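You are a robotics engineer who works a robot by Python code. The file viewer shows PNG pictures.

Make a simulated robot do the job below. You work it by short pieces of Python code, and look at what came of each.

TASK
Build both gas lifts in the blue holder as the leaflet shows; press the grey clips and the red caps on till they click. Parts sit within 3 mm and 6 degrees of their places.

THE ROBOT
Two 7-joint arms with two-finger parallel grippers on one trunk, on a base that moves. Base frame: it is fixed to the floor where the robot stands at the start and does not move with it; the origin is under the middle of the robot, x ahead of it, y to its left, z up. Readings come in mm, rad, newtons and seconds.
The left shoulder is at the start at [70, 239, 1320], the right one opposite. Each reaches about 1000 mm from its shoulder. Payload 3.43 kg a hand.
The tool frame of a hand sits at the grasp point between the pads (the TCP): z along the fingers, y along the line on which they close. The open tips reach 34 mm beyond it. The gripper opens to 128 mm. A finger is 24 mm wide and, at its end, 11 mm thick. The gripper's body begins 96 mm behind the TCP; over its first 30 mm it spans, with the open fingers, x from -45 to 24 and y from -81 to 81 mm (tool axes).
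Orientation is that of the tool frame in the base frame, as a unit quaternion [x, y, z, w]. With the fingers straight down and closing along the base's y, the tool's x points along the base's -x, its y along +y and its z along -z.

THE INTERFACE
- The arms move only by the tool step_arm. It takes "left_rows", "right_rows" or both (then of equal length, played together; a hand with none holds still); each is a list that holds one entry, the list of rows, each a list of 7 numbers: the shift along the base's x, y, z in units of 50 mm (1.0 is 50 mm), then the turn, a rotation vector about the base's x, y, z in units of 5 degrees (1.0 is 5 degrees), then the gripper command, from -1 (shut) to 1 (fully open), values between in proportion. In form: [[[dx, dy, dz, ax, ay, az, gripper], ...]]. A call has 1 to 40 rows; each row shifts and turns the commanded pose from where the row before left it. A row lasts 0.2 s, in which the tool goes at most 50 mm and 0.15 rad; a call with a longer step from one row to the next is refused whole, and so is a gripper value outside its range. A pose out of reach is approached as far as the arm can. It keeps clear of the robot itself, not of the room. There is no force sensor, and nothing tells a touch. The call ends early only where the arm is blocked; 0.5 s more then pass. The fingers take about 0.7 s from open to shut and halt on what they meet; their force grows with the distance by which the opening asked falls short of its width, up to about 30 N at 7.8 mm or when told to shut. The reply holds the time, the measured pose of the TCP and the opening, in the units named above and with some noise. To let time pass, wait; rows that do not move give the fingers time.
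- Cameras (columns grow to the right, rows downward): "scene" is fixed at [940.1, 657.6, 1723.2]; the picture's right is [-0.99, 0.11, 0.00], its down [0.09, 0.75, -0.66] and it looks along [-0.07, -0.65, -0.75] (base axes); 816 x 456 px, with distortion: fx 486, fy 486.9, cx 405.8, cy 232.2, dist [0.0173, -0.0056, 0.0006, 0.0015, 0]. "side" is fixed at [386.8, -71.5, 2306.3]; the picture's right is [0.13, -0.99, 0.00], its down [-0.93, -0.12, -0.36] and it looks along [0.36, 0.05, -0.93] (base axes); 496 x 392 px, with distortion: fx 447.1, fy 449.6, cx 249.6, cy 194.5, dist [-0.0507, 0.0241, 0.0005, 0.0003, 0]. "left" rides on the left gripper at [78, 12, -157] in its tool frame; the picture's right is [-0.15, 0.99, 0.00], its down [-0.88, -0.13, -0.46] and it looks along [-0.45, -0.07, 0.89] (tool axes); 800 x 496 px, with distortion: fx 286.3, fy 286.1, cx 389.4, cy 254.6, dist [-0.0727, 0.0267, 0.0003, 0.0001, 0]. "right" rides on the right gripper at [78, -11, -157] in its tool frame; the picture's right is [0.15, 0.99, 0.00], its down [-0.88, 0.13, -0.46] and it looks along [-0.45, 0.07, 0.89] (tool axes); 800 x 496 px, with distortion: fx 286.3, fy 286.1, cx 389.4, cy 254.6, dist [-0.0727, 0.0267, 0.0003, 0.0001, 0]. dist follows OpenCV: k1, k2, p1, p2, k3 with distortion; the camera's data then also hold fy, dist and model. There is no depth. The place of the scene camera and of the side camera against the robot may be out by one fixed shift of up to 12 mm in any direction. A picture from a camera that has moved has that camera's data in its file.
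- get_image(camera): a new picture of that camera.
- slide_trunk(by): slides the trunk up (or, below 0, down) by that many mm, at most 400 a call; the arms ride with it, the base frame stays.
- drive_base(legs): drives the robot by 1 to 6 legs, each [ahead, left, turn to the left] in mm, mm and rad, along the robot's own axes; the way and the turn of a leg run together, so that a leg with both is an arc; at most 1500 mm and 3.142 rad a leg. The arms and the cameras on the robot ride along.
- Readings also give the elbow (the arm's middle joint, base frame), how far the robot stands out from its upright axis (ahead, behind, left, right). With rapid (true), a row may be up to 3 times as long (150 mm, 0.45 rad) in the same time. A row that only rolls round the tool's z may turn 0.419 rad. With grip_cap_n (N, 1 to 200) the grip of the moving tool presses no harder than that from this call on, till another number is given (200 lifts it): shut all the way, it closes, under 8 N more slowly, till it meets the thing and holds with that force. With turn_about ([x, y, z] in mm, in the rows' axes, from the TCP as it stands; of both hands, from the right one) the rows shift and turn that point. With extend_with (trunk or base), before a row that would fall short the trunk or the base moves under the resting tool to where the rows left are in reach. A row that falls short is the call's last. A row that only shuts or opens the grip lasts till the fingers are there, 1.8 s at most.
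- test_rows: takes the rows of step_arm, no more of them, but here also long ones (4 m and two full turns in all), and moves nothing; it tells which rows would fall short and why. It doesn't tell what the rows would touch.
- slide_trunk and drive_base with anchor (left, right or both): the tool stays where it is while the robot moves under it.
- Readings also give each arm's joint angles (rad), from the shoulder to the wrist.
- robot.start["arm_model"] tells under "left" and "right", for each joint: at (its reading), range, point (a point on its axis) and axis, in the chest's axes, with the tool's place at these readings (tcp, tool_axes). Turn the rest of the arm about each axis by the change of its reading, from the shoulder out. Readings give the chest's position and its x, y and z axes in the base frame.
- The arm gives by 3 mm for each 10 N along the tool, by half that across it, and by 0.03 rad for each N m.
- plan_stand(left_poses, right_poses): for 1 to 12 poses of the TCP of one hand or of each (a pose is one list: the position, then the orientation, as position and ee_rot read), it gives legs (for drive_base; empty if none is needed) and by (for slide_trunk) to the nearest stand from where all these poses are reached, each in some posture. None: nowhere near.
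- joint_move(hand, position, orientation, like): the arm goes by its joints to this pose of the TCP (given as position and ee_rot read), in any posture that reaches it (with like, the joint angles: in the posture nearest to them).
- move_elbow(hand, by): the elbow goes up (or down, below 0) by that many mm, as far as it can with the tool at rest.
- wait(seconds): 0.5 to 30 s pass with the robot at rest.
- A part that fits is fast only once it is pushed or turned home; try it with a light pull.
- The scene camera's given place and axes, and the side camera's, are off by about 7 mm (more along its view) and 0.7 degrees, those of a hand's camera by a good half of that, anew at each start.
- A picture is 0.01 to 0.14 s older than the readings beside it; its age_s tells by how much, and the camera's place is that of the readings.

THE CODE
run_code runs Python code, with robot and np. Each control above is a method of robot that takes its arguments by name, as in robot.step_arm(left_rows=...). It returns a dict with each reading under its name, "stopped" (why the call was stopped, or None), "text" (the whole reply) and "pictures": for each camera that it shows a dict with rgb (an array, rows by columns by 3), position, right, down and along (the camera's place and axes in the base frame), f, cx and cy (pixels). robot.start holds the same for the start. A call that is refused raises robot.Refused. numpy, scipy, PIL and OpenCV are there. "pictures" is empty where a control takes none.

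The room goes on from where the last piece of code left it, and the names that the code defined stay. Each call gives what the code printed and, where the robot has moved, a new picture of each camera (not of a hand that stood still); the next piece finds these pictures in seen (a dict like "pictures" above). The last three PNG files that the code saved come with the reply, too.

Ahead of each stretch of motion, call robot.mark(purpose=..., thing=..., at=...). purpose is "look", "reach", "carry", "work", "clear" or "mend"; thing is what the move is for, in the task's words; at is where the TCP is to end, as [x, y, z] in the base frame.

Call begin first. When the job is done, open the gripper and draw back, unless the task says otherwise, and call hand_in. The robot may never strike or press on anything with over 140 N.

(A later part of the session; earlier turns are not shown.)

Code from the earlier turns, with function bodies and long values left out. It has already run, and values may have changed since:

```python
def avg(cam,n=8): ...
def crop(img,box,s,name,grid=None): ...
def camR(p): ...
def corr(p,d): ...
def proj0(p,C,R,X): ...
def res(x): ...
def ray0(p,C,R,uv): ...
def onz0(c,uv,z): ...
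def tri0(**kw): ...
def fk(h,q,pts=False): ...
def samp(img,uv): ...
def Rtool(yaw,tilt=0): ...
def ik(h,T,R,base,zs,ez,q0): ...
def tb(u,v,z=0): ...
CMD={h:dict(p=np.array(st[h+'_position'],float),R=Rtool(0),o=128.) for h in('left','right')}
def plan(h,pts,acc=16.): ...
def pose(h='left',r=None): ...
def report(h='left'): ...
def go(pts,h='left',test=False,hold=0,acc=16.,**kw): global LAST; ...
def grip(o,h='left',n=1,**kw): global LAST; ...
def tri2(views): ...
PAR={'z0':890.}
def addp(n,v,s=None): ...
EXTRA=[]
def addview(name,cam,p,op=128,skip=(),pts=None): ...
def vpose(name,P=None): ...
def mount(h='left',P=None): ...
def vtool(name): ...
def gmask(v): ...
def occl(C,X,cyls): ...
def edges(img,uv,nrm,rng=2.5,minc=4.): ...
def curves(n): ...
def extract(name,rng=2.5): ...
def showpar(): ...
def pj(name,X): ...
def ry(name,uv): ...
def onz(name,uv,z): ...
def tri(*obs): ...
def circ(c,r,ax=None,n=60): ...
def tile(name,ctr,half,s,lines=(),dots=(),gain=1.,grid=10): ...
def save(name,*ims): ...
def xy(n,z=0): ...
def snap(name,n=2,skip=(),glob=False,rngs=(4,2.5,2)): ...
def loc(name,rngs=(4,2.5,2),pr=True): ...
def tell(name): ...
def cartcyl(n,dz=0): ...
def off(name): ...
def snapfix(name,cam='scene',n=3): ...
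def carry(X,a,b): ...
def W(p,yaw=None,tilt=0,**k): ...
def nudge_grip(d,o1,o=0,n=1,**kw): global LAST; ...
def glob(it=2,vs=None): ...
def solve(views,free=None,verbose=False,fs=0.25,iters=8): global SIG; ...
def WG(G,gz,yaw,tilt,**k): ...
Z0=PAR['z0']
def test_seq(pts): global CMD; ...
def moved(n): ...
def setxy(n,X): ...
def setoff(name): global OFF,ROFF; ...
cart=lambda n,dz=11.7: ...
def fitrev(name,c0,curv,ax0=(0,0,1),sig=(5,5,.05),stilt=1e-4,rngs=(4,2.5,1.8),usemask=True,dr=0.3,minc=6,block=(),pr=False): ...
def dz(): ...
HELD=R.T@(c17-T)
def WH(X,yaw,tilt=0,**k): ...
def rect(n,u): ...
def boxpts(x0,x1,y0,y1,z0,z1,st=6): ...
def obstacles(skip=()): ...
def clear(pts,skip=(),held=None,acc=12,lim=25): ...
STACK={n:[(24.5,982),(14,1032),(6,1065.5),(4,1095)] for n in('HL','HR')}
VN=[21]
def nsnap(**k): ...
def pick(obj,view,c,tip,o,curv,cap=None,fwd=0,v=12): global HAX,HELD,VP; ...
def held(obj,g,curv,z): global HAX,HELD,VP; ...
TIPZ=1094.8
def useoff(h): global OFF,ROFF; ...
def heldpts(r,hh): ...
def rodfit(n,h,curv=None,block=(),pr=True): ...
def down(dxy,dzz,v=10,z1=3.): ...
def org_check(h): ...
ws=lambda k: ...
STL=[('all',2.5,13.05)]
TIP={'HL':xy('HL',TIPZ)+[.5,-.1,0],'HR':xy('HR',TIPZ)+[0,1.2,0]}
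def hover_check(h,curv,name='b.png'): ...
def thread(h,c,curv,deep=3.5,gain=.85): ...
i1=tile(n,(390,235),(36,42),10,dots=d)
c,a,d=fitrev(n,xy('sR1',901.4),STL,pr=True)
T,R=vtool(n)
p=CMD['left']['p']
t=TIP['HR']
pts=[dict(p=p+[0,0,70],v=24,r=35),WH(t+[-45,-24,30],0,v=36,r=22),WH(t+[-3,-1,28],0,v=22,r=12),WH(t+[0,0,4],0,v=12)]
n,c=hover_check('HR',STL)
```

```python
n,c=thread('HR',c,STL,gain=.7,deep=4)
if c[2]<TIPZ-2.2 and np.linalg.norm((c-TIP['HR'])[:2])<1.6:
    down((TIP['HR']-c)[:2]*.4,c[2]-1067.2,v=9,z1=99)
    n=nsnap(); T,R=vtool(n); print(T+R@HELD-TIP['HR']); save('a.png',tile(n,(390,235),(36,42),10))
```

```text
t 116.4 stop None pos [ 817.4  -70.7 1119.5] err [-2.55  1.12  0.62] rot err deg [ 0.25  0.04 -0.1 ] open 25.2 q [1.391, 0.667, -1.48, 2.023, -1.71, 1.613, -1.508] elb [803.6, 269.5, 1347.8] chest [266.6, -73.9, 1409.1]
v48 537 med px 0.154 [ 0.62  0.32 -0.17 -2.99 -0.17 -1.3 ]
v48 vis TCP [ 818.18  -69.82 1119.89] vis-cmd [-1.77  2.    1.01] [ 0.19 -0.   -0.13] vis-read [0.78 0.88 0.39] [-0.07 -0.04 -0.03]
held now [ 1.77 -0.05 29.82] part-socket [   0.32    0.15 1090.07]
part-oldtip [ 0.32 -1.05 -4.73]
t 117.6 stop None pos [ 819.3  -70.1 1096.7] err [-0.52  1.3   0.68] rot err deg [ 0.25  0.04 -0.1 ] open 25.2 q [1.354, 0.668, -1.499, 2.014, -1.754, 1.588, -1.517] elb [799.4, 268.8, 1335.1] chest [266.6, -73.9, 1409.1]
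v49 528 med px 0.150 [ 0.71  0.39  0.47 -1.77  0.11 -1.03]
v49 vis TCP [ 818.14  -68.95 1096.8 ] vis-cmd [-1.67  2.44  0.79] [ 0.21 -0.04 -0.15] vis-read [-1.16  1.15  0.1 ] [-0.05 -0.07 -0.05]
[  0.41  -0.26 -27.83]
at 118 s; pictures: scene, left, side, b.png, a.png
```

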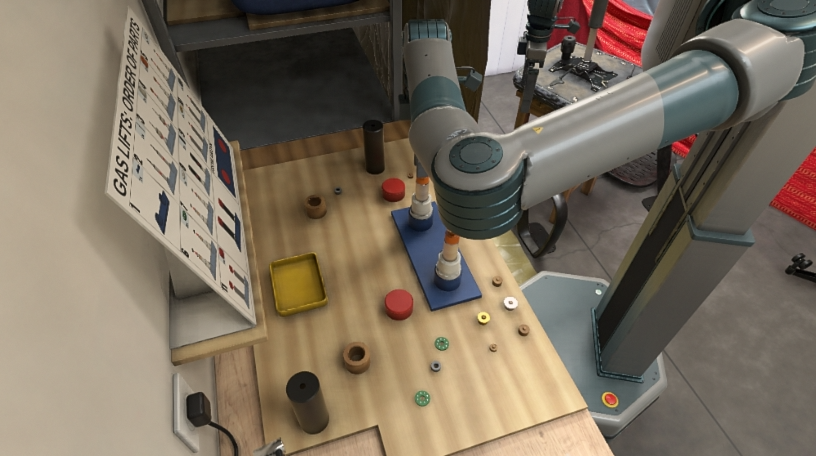

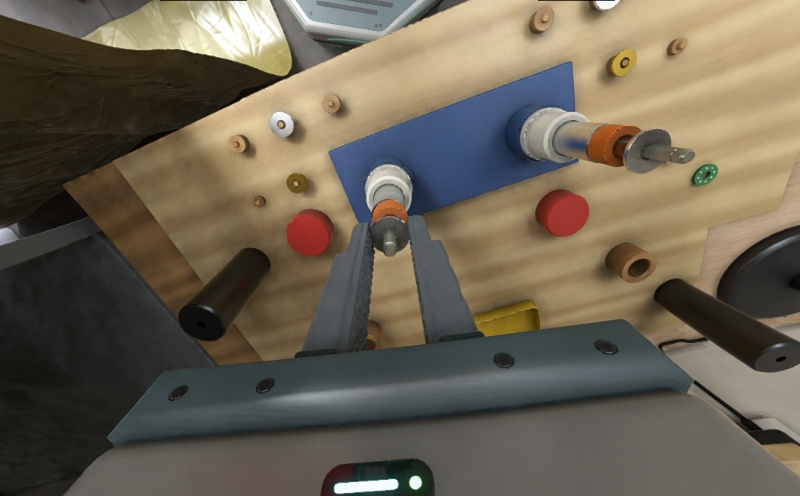

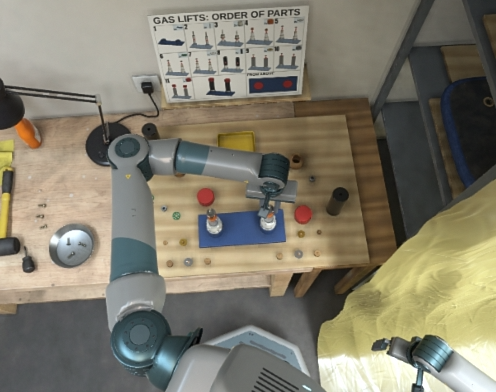

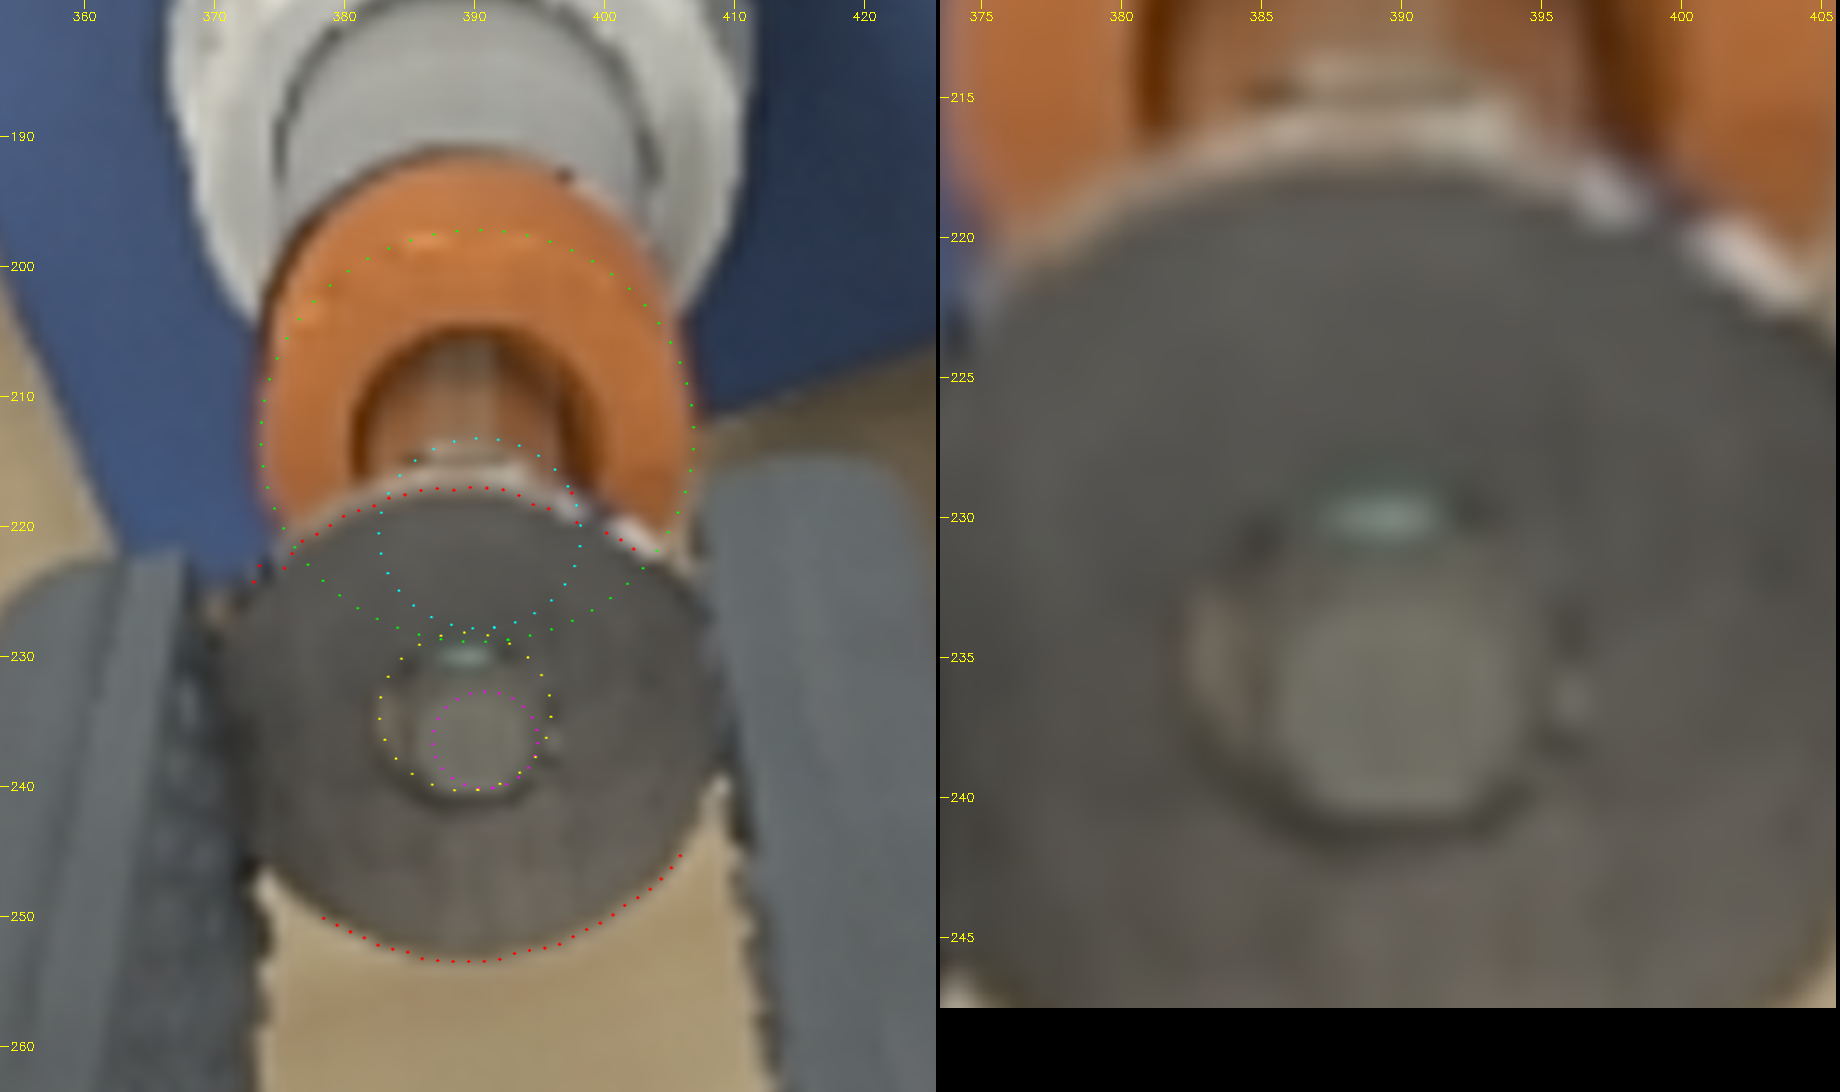

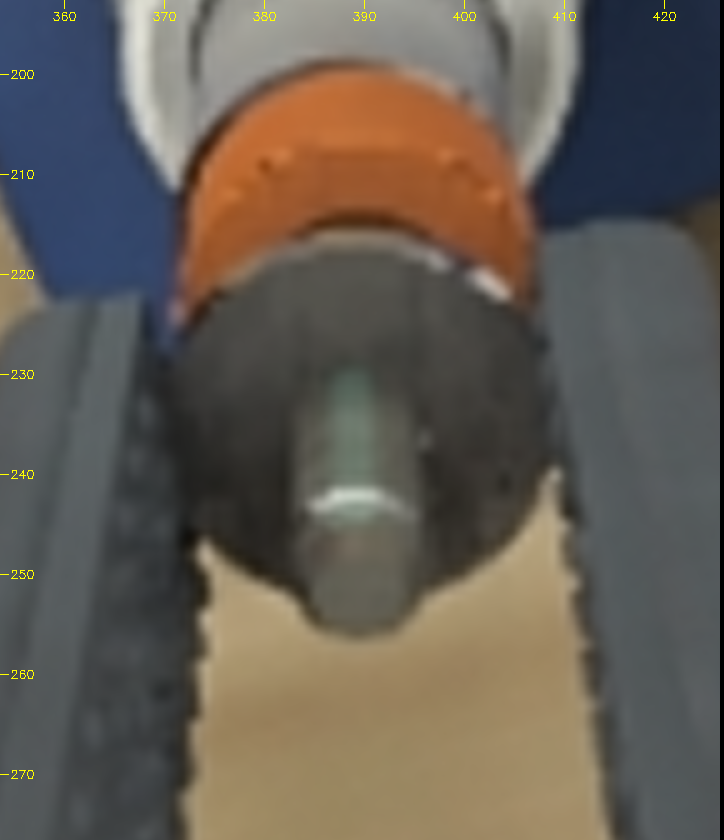

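```python
robot.mark(purpose='clear',thing='first steel washer on the right rod',at=[875,-69,1095])
grip(44); STACK['HR']=[(24.5,982),(14,1068.5),(4,1095)]
robot.mark(purpose='reach',thing='green bearing for the right lift',at=[817,233,924])
p=CMD['left']['p']; OFF=np.array([-2.,2.4,0.])
pts=[dict(p=p+[62,0,0],v=26,r=26),W([872,170,1050],15,r=50,v=44,o=44),W(xy('g1',990),20,r=18,v=30),W(xy('g1',950),v=16)]
clear(pts); go(pts,acc=12)
GRN=[('far',3,13.5),('near',0,13.5)]
n=nsnap(); c,a,d=fitrev(n,xy('g1',Z0),GRN,pr=True); T,R=vtool(n); print(c-T)
save('a.png',tile(n,(390,220),(30,30),14,[circ(c+[0,0,3],4.5)],dots=d),tile('v47',xy('HL',1068),(45,30),12,[circ(TIP['HL']-[0,0,z],r) for z,r in((29,13.3),(26.5,13.3),(0,2.7))]))
```

```text
t 118.2 stop None pos [ 818.1  -69.7 1096.1] err [-1.72  1.7   0.08] rot err deg [ 0.37  0.15 -0.33] open 44.4 q [1.354, 0.667, -1.499, 2.012, -1.754, 1.588, -1.517] elb [800.3, 269.3, 1334.1] chest [266.6, -73.9, 1409.1]
16 rows; clearances {('fing', 'HR1'): (6.9, 1), ('fing', 'HR2'): (16.9, 1), ('fing', 'cL'): (22.1, 16), ('fing', 'g1'): (25.0, 16)}
t 122.7 stop None pos [816.3 232.9 949.4] err [-2.28  2.09 -0.6 ] rot err deg [ 0.01  0.24 -0.06] open 44.4 q [1.049, 1.276, -1.597, 1.974, -1.939, 1.154, -1.724] elb [640.7, 484.3, 1330.9] chest [265.9, -71.8, 1409.0]
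v50 166 med px 0.203 [-1.5   0.38  0.69  1.09  0.22 -0.21]
v50 vis TCP [817.12 232.43 948.09] vis-cmd [-1.46  1.63 -1.91] [-0.    0.1  -0.04] vis-read [ 0.82 -0.47 -1.31] [-0.01 -0.14  0.03]
v50 c [816.67 233.27 889.52] sd [0.14 0.07 0.05] tilt deg [ 0. -0.] dr [-0.06 -0.09] med 0.09 [49, 41]
[ -0.45   0.84 -58.57]
at 123 s; pictures: scene, left, side, a.png
```

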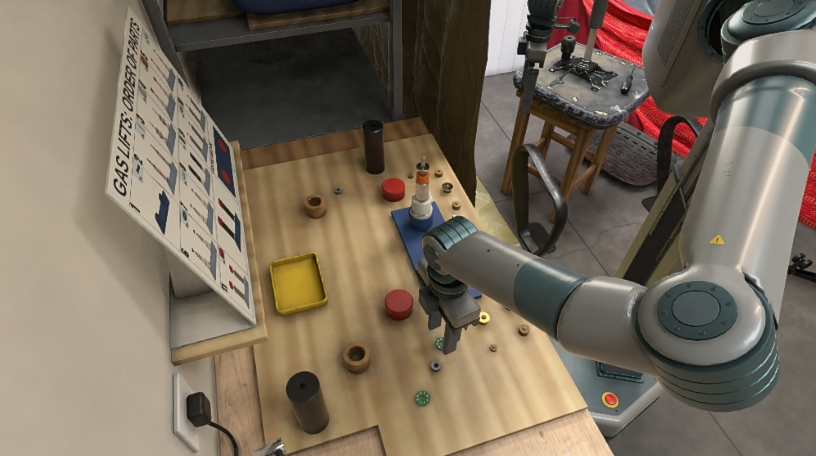

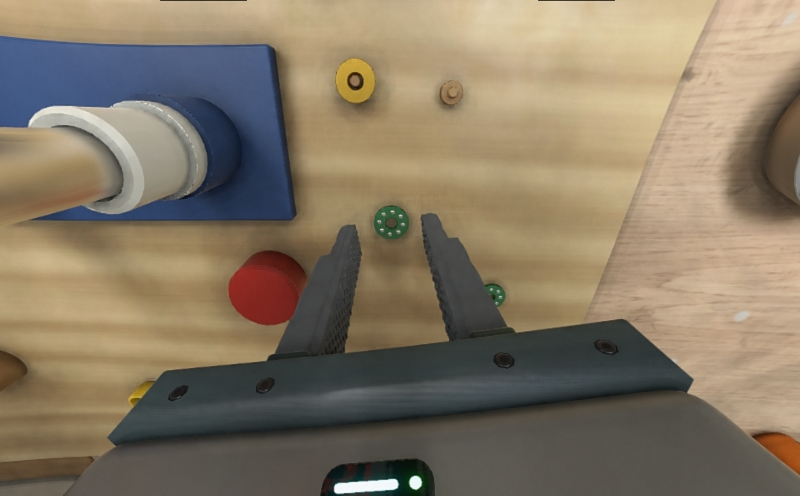

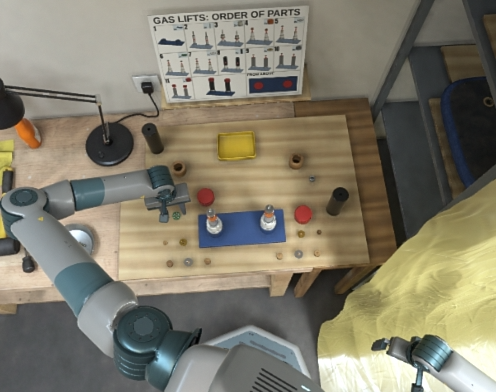

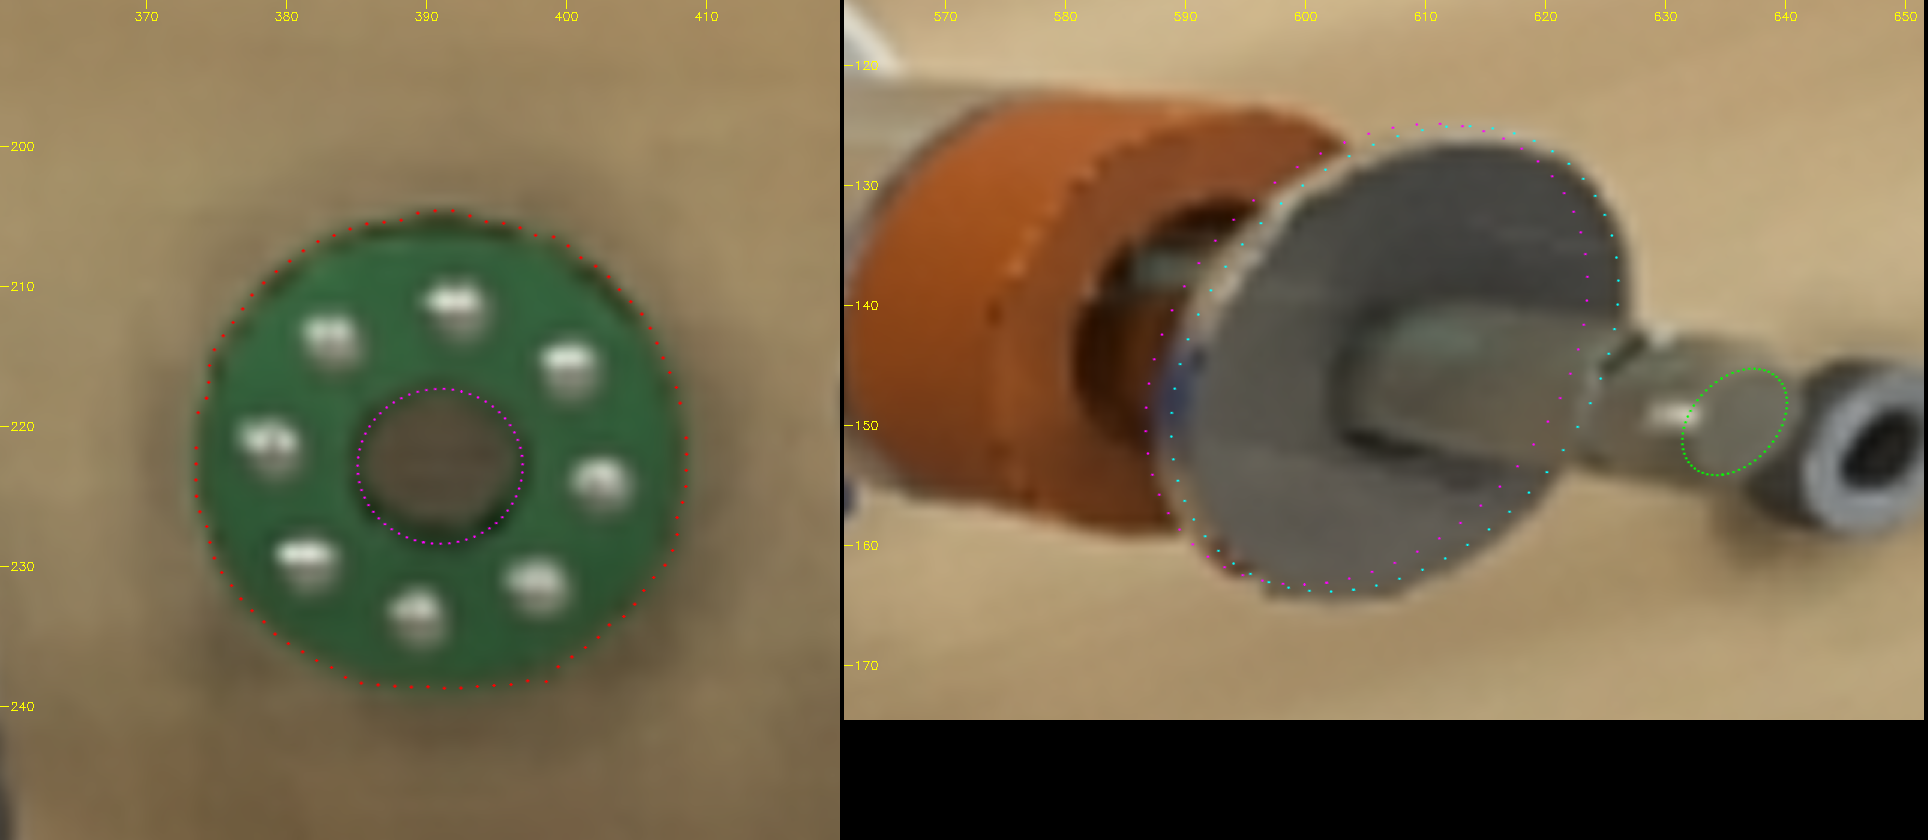

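```python
def pick2(obj,view,c,tip,o,curv,offm,lo,hi,rho=.5,v=10):
    T,R=vtool(view); d=c+[0,0,tip+34]-T+(1-rho)*(off(view)-offm); p=CMD['left']['p']
    go([dict(p=p+[d[0],d[1],d[2]*.5],v=v,r=6,o=o),dict(p=p+d,v=v*.6)],acc=7)
    n=nsnap(rngs=(3,2)); c1,a,_=fitrev(n,c,curv); T,R=vtool(n); g=R.T@(c1-T); print('part in tool before closing',g)
    if abs(g[1])>2.5 or abs(g[0])>4 or not lo<g[2]-34<hi: save('a.png',tile(n,(390,230),(50,45),10)); raise RuntimeError('check')
    grip(0); return held(obj,g,curv,c[2])
pick2('g1',n,c,-1,38,GRN,np.array([-2,2,-.3]),-2,.9)
```

```text
t 123.9 stop None pos [816.5 232.1 926.2] err [-1.9   0.64  2.57] rot err deg [ 0.01  0.24 -0.06] open 38.3 q [1.014, 1.251, -1.607, 1.937, -1.965, 1.115, -1.723] elb [643.0, 478.2, 1321.8] chest [265.8, -71.9, 1409.1]
v51 156 med px 0.261 [-0.96  0.26  0.36 -0.29 -0.06 -1.91]
v51 vis TCP [815.9  232.43 926.07] vis-cmd [-2.5   0.97  2.45] [0.07 0.15 0.05] vis-read [-0.6   0.33 -0.13] [ 0.06 -0.09  0.11]
part in tool before closing [-0.94  0.82 36.55]
Traceback (most recent call last):
  File "code69", line 8, in <module>
    pick2('g1',n,c,-1,38,GRN,np.array([-2,2,-.3]),-2,.9)
    ~~~~~^^^^^^^^^^^^^^^^^^^^^^^^^^^^^^^^^^^^^^^^^^^^^^^
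  File "code69", line 6, in pick2
    if abs(g[1])>2.5 or abs(g[0])>4 or not lo<g[2]-34<hi: save('a.png',tile(n,(390,230),(50,45),10)); raise RuntimeError('check')
                                                                                                      ^^^^^^^^^^^^^^^^^^^^^^^^^^^
RuntimeError: check
at 124 s; pictures: scene, left, side, a.png
```

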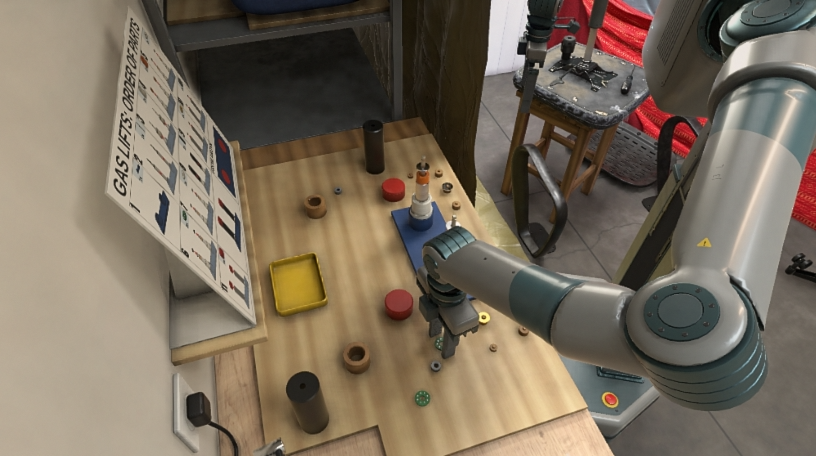

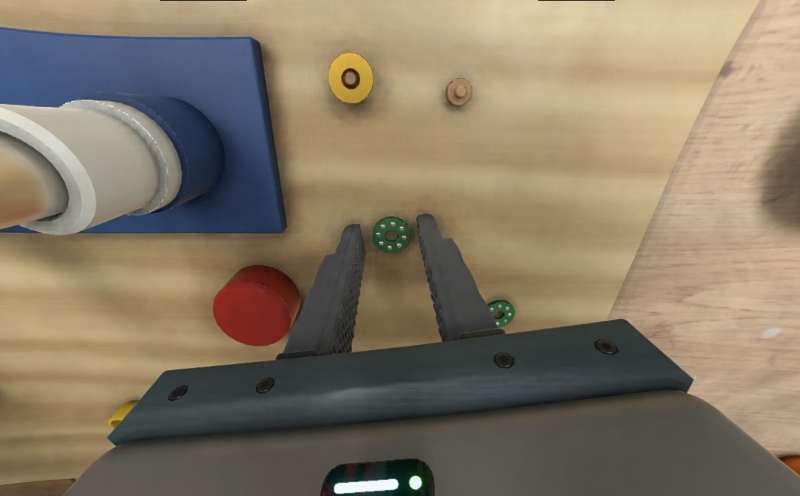

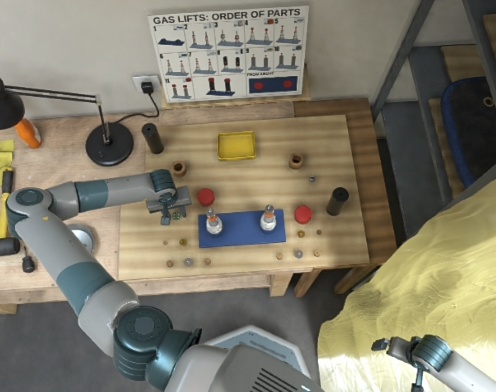

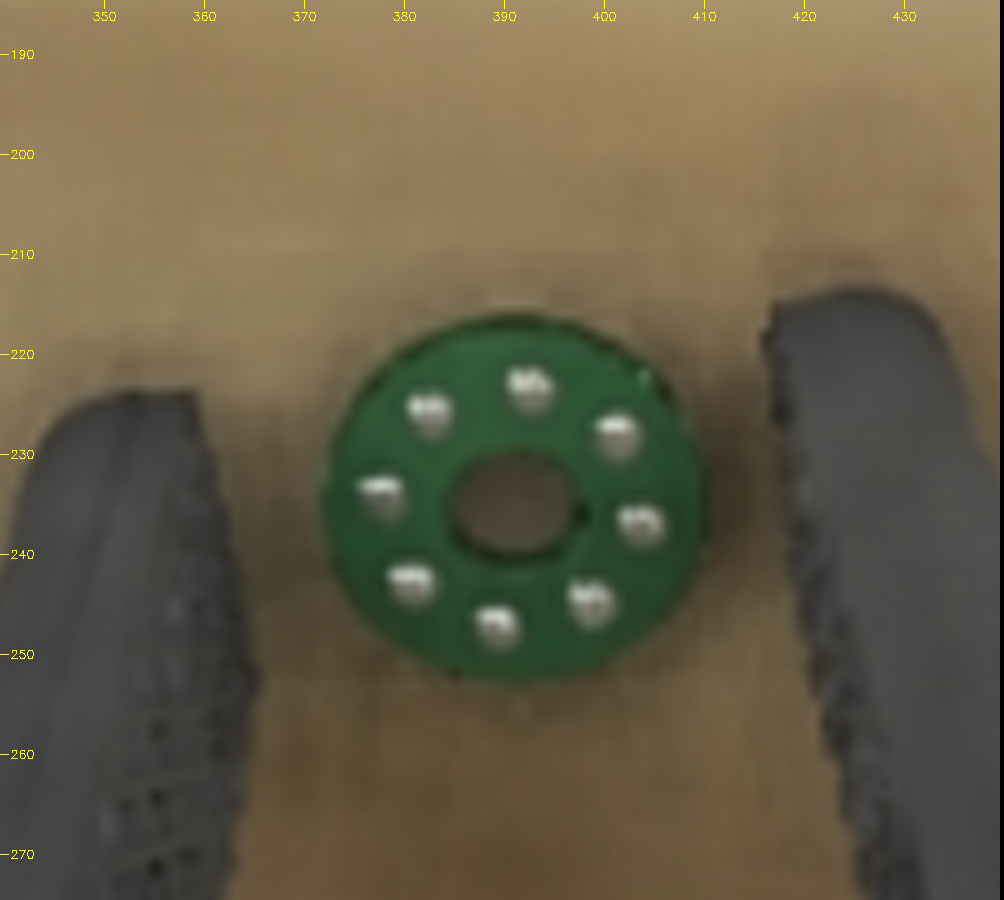

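```python
FP=np.vstack([boxpts(-13.5,10.5,0,11,5,36.6,5),boxpts(-13.5,10.5,0,20,-93,5)])
grip(0); held('g1',np.array([-.94,0,36.55]),GRN,Z0)
```

```text
t 124.4 stop None pos [816.8 232.2 926.2] err [-1.6   0.74  2.57] rot err deg [ 0.14  0.15 -0.06] open 25.0 q [1.012, 1.251, -1.607, 1.936, -1.967, 1.115, -1.723] elb [643.0, 478.2, 1321.8] chest [264.8, -71.5, 1410.9]
v52 120 med px 0.247 [-0.8   0.55  0.52  0.33 -0.61 -0.63]
v52 vis TCP [816.35 232.56 926.05] vis-cmd [-2.05  1.1   2.42] [ 0.14  0.1  -0.02] vis-read [-0.45  0.36 -0.15] [-0.   -0.05  0.05]
v52 c [817.23 232.81 889.52] sd [0.23 0.17 0.05] tilt deg [-0.  0.] dr [-0.01 -0.02] med 0.11 [25, 26]
HELD [-0.89 -0.05 36.53]
at 124 s; pictures: scene, left, side, a.png
```

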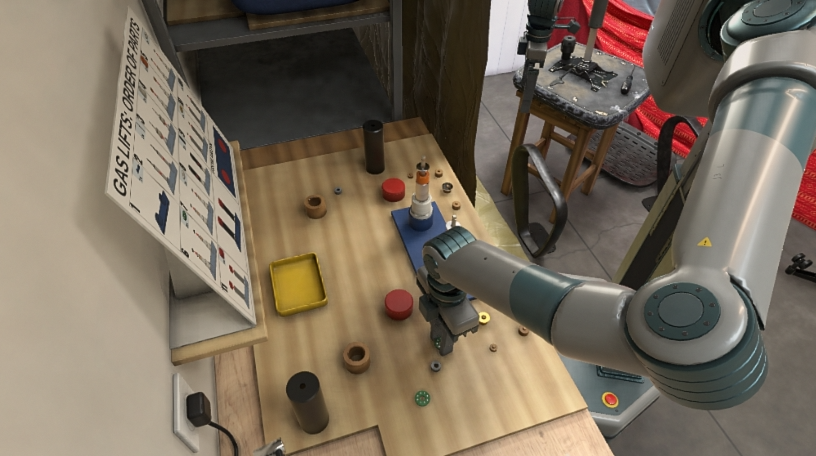

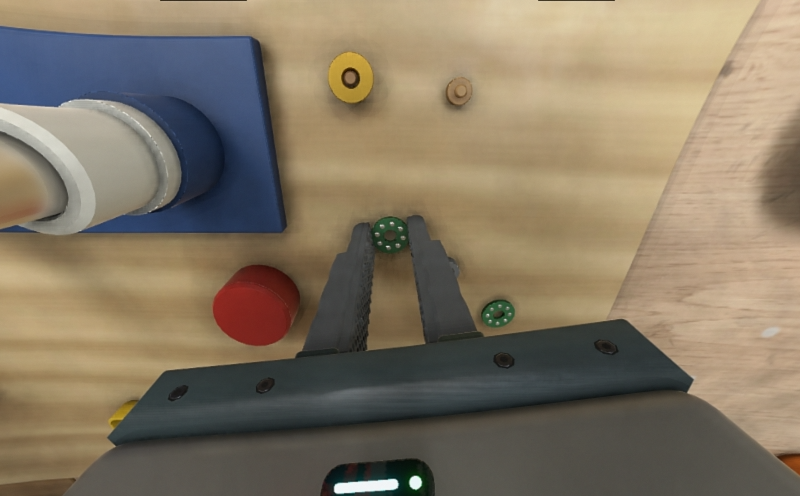

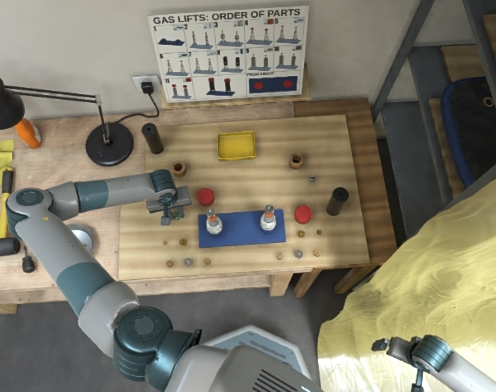

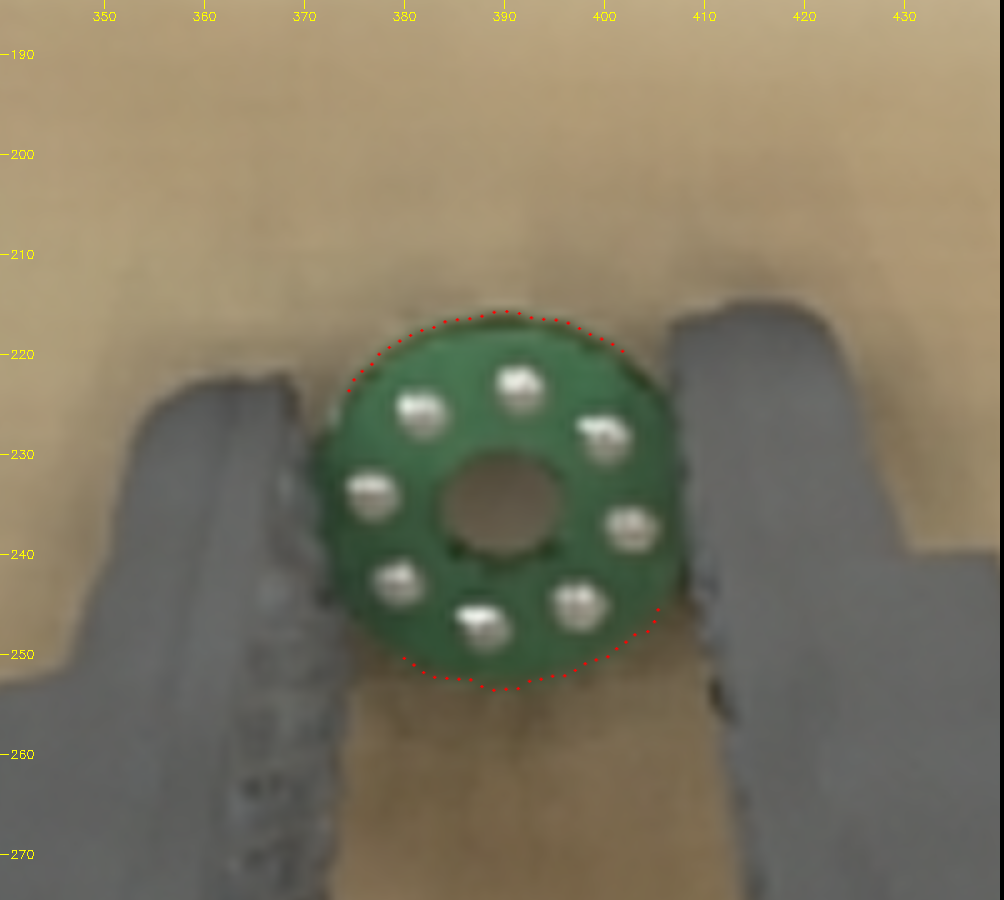

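```python
OFFS={'HR':np.array([-2.0,2.6,0.5]),'HL':np.array([-1.5,2.5,0.3])}; ROFFS={'HR':np.array([.17,.08,-.13]),'HL':np.array([.05,.14,.12])}
def thread(h,c,curv,deep=4,rho=.5):
    e=(TIP[h]-c); p=CMD['left']['p']; d=e+(1-rho)*(off(f'v{VN[0]}')-OFFS[h]); gap=-d[2]; d[2]=0
    go([dict(p=p+d+[0,0,-max(gap-3,0)],v=3,r=.3),dict(p=p+d+[0,0,-gap-deep],v=3)],acc=5)
    return hover_check(h,curv)
robot.mark(purpose='carry',thing='green bearing onto the right rod',at=[816,-69,1106])
p=CMD['left']['p']; useoff('HR'); t=TIP['HR']
pts=[dict(p=p+[4,0,75],v=24,r=40),WH([842,120,1122],8,v=42,r=50),WH(t+[1,4,28],0,v=30,r=14),WH(t+[0,0,4.5],0,v=12)]
clear(pts,held=heldpts(13.5,3)); go(pts,acc=12)
n,c=hover_check('HR',GRN)
```

```text
18 rows; clearances {('fing', 'cL'): (13.0, 1), ('fing', 'HR2'): (8.4, 18), ('held', 'HR2'): (9.3, 18)}
t 129.2 stop None pos [ 816.7  -71.1 1136. ] err [-0.57  0.24  0.67] rot err deg [-0.06 -0.03  0.21] open 25.0 q [1.41, 0.674, -1.459, 2.037, -1.684, 1.63, -1.494] elb [801.8, 269.6, 1355.5] chest [265.7, -73.4, 1407.5]
v53 539 med px 0.160 [ 0.73 -0.92 -0.21 -0.63 -1.2  -1.77]
v53 vis TCP [ 816.48  -69.39 1135.48] vis-cmd [-0.8   1.95  0.15] [-0.14 -0.11  0.24] vis-read [-0.22  1.71 -0.52] [-0.09 -0.07  0.03]
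held now [-0.81 -0.05 36.53] part-socket [   1.24    0.36 1098.96]
part-oldtip [ 1.24 -0.84  4.16]
at 129 s; pictures: scene, left, side, b.png
```

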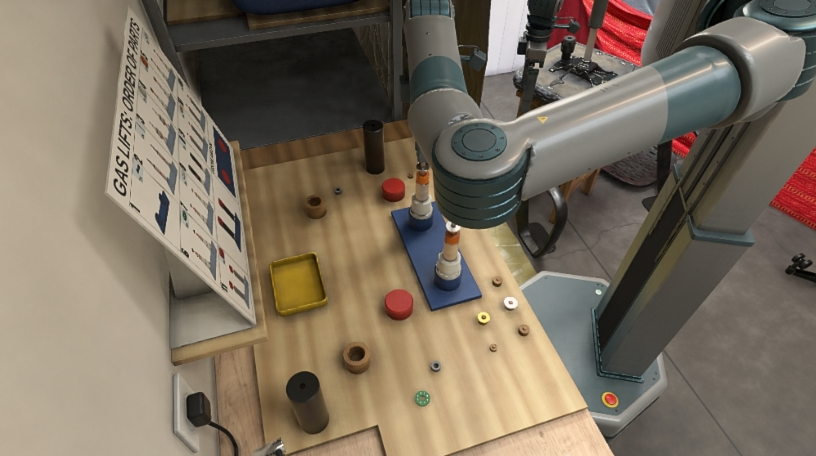

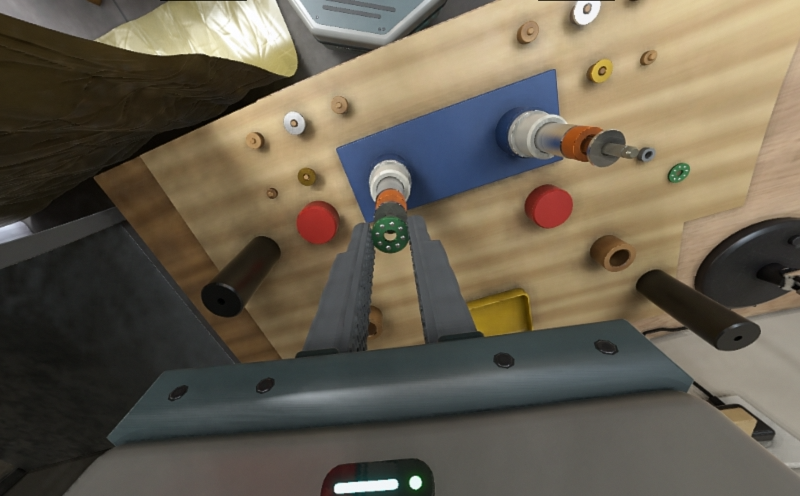

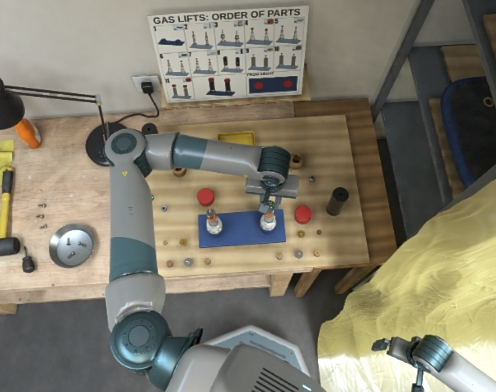

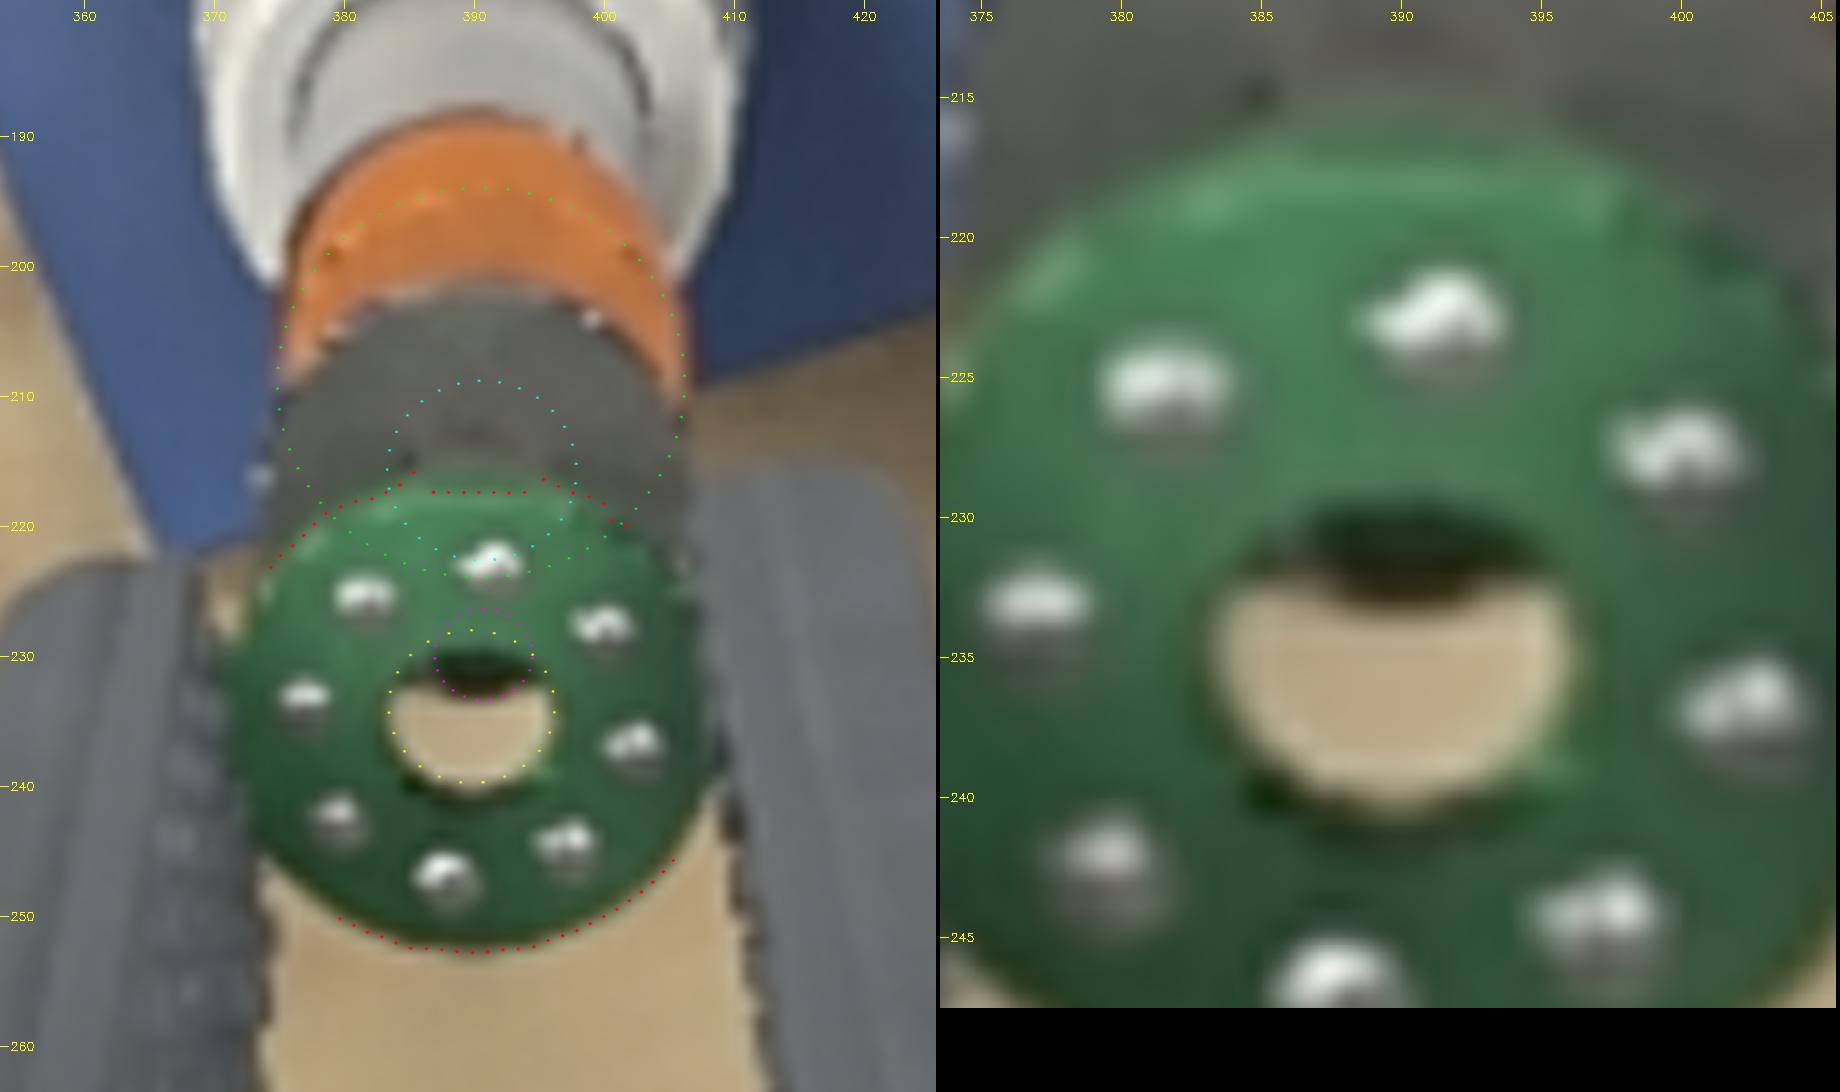

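```python
TIP['HR']=TIP['HR']+[0,-.2,0]
def finish(h,c,zend,name='a.png'):
    assert c[2]<TIPZ-2.2 and np.linalg.norm((c-TIP[h])[:2])<1.9,'not threaded'
    o=off(f'v{VN[0]}')-OFFS[h]; d=np.r_[(TIP[h]-c)[:2],zend-c[2]]+.7*o
    down(d[:2],-d[2],v=9,z1=99)
    n=nsnap(); T,R=vtool(n); c=T+R@HELD; print('end',c-TIP[h]+[0,0,TIPZ]); save(name,tile(n,(390,235),(36,42),10)); return c
n,c=thread('HR',c,GRN)
c=finish('HR',c,1069.8)
```

```text
t 130.4 stop None pos [ 815.2  -68.8 1128.1] err [-1.44  2.23  1.1 ] rot err deg [-0.06 -0.03  0.21] open 24.7 q [1.398, 0.675, -1.466, 2.04, -1.698, 1.623, -1.496] elb [800.5, 269.7, 1351.1] chest [265.6, -73.4, 1407.5]
v54 534 med px 0.145 [ 1.33 -0.14  0.62 -0.45 -1.06 -0.88]
v54 vis TCP [ 815.54  -67.86 1128.36] vis-cmd [-1.09  3.17  1.36] [-0.17 -0.15  0.21] vis-read [0.34 0.94 0.26] [-0.11 -0.11  0.  ]
held now [-0.78 -0.05 36.53] part-socket [   0.3     1.88 1091.83]
part-oldtip [ 0.3   0.88 -2.97]
t 131.7 stop None pos [ 816.7  -69.1 1106.1] err [-0.27  2.4   0.53] rot err deg [-0.06 -0.03  0.21] open 24.7 q [1.363, 0.674, -1.484, 2.026, -1.738, 1.597, -1.504] elb [800.1, 271.9, 1337.6] chest [265.4, -73.4, 1407.6]
v55 535 med px 0.150 [ 0.64 -0.11  0.62 -0.5  -0.76 -1.78]
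v55 vis TCP [ 816.69  -68.45 1106.04] vis-cmd [-0.28  3.05  0.47] [-0.17 -0.12  0.22] vis-read [-0.01  0.65 -0.06] [-0.11 -0.09  0.  ]
end [   1.54    0.28 1069.51]
at 132 s; pictures: scene, left, side, b.png, a.png
```

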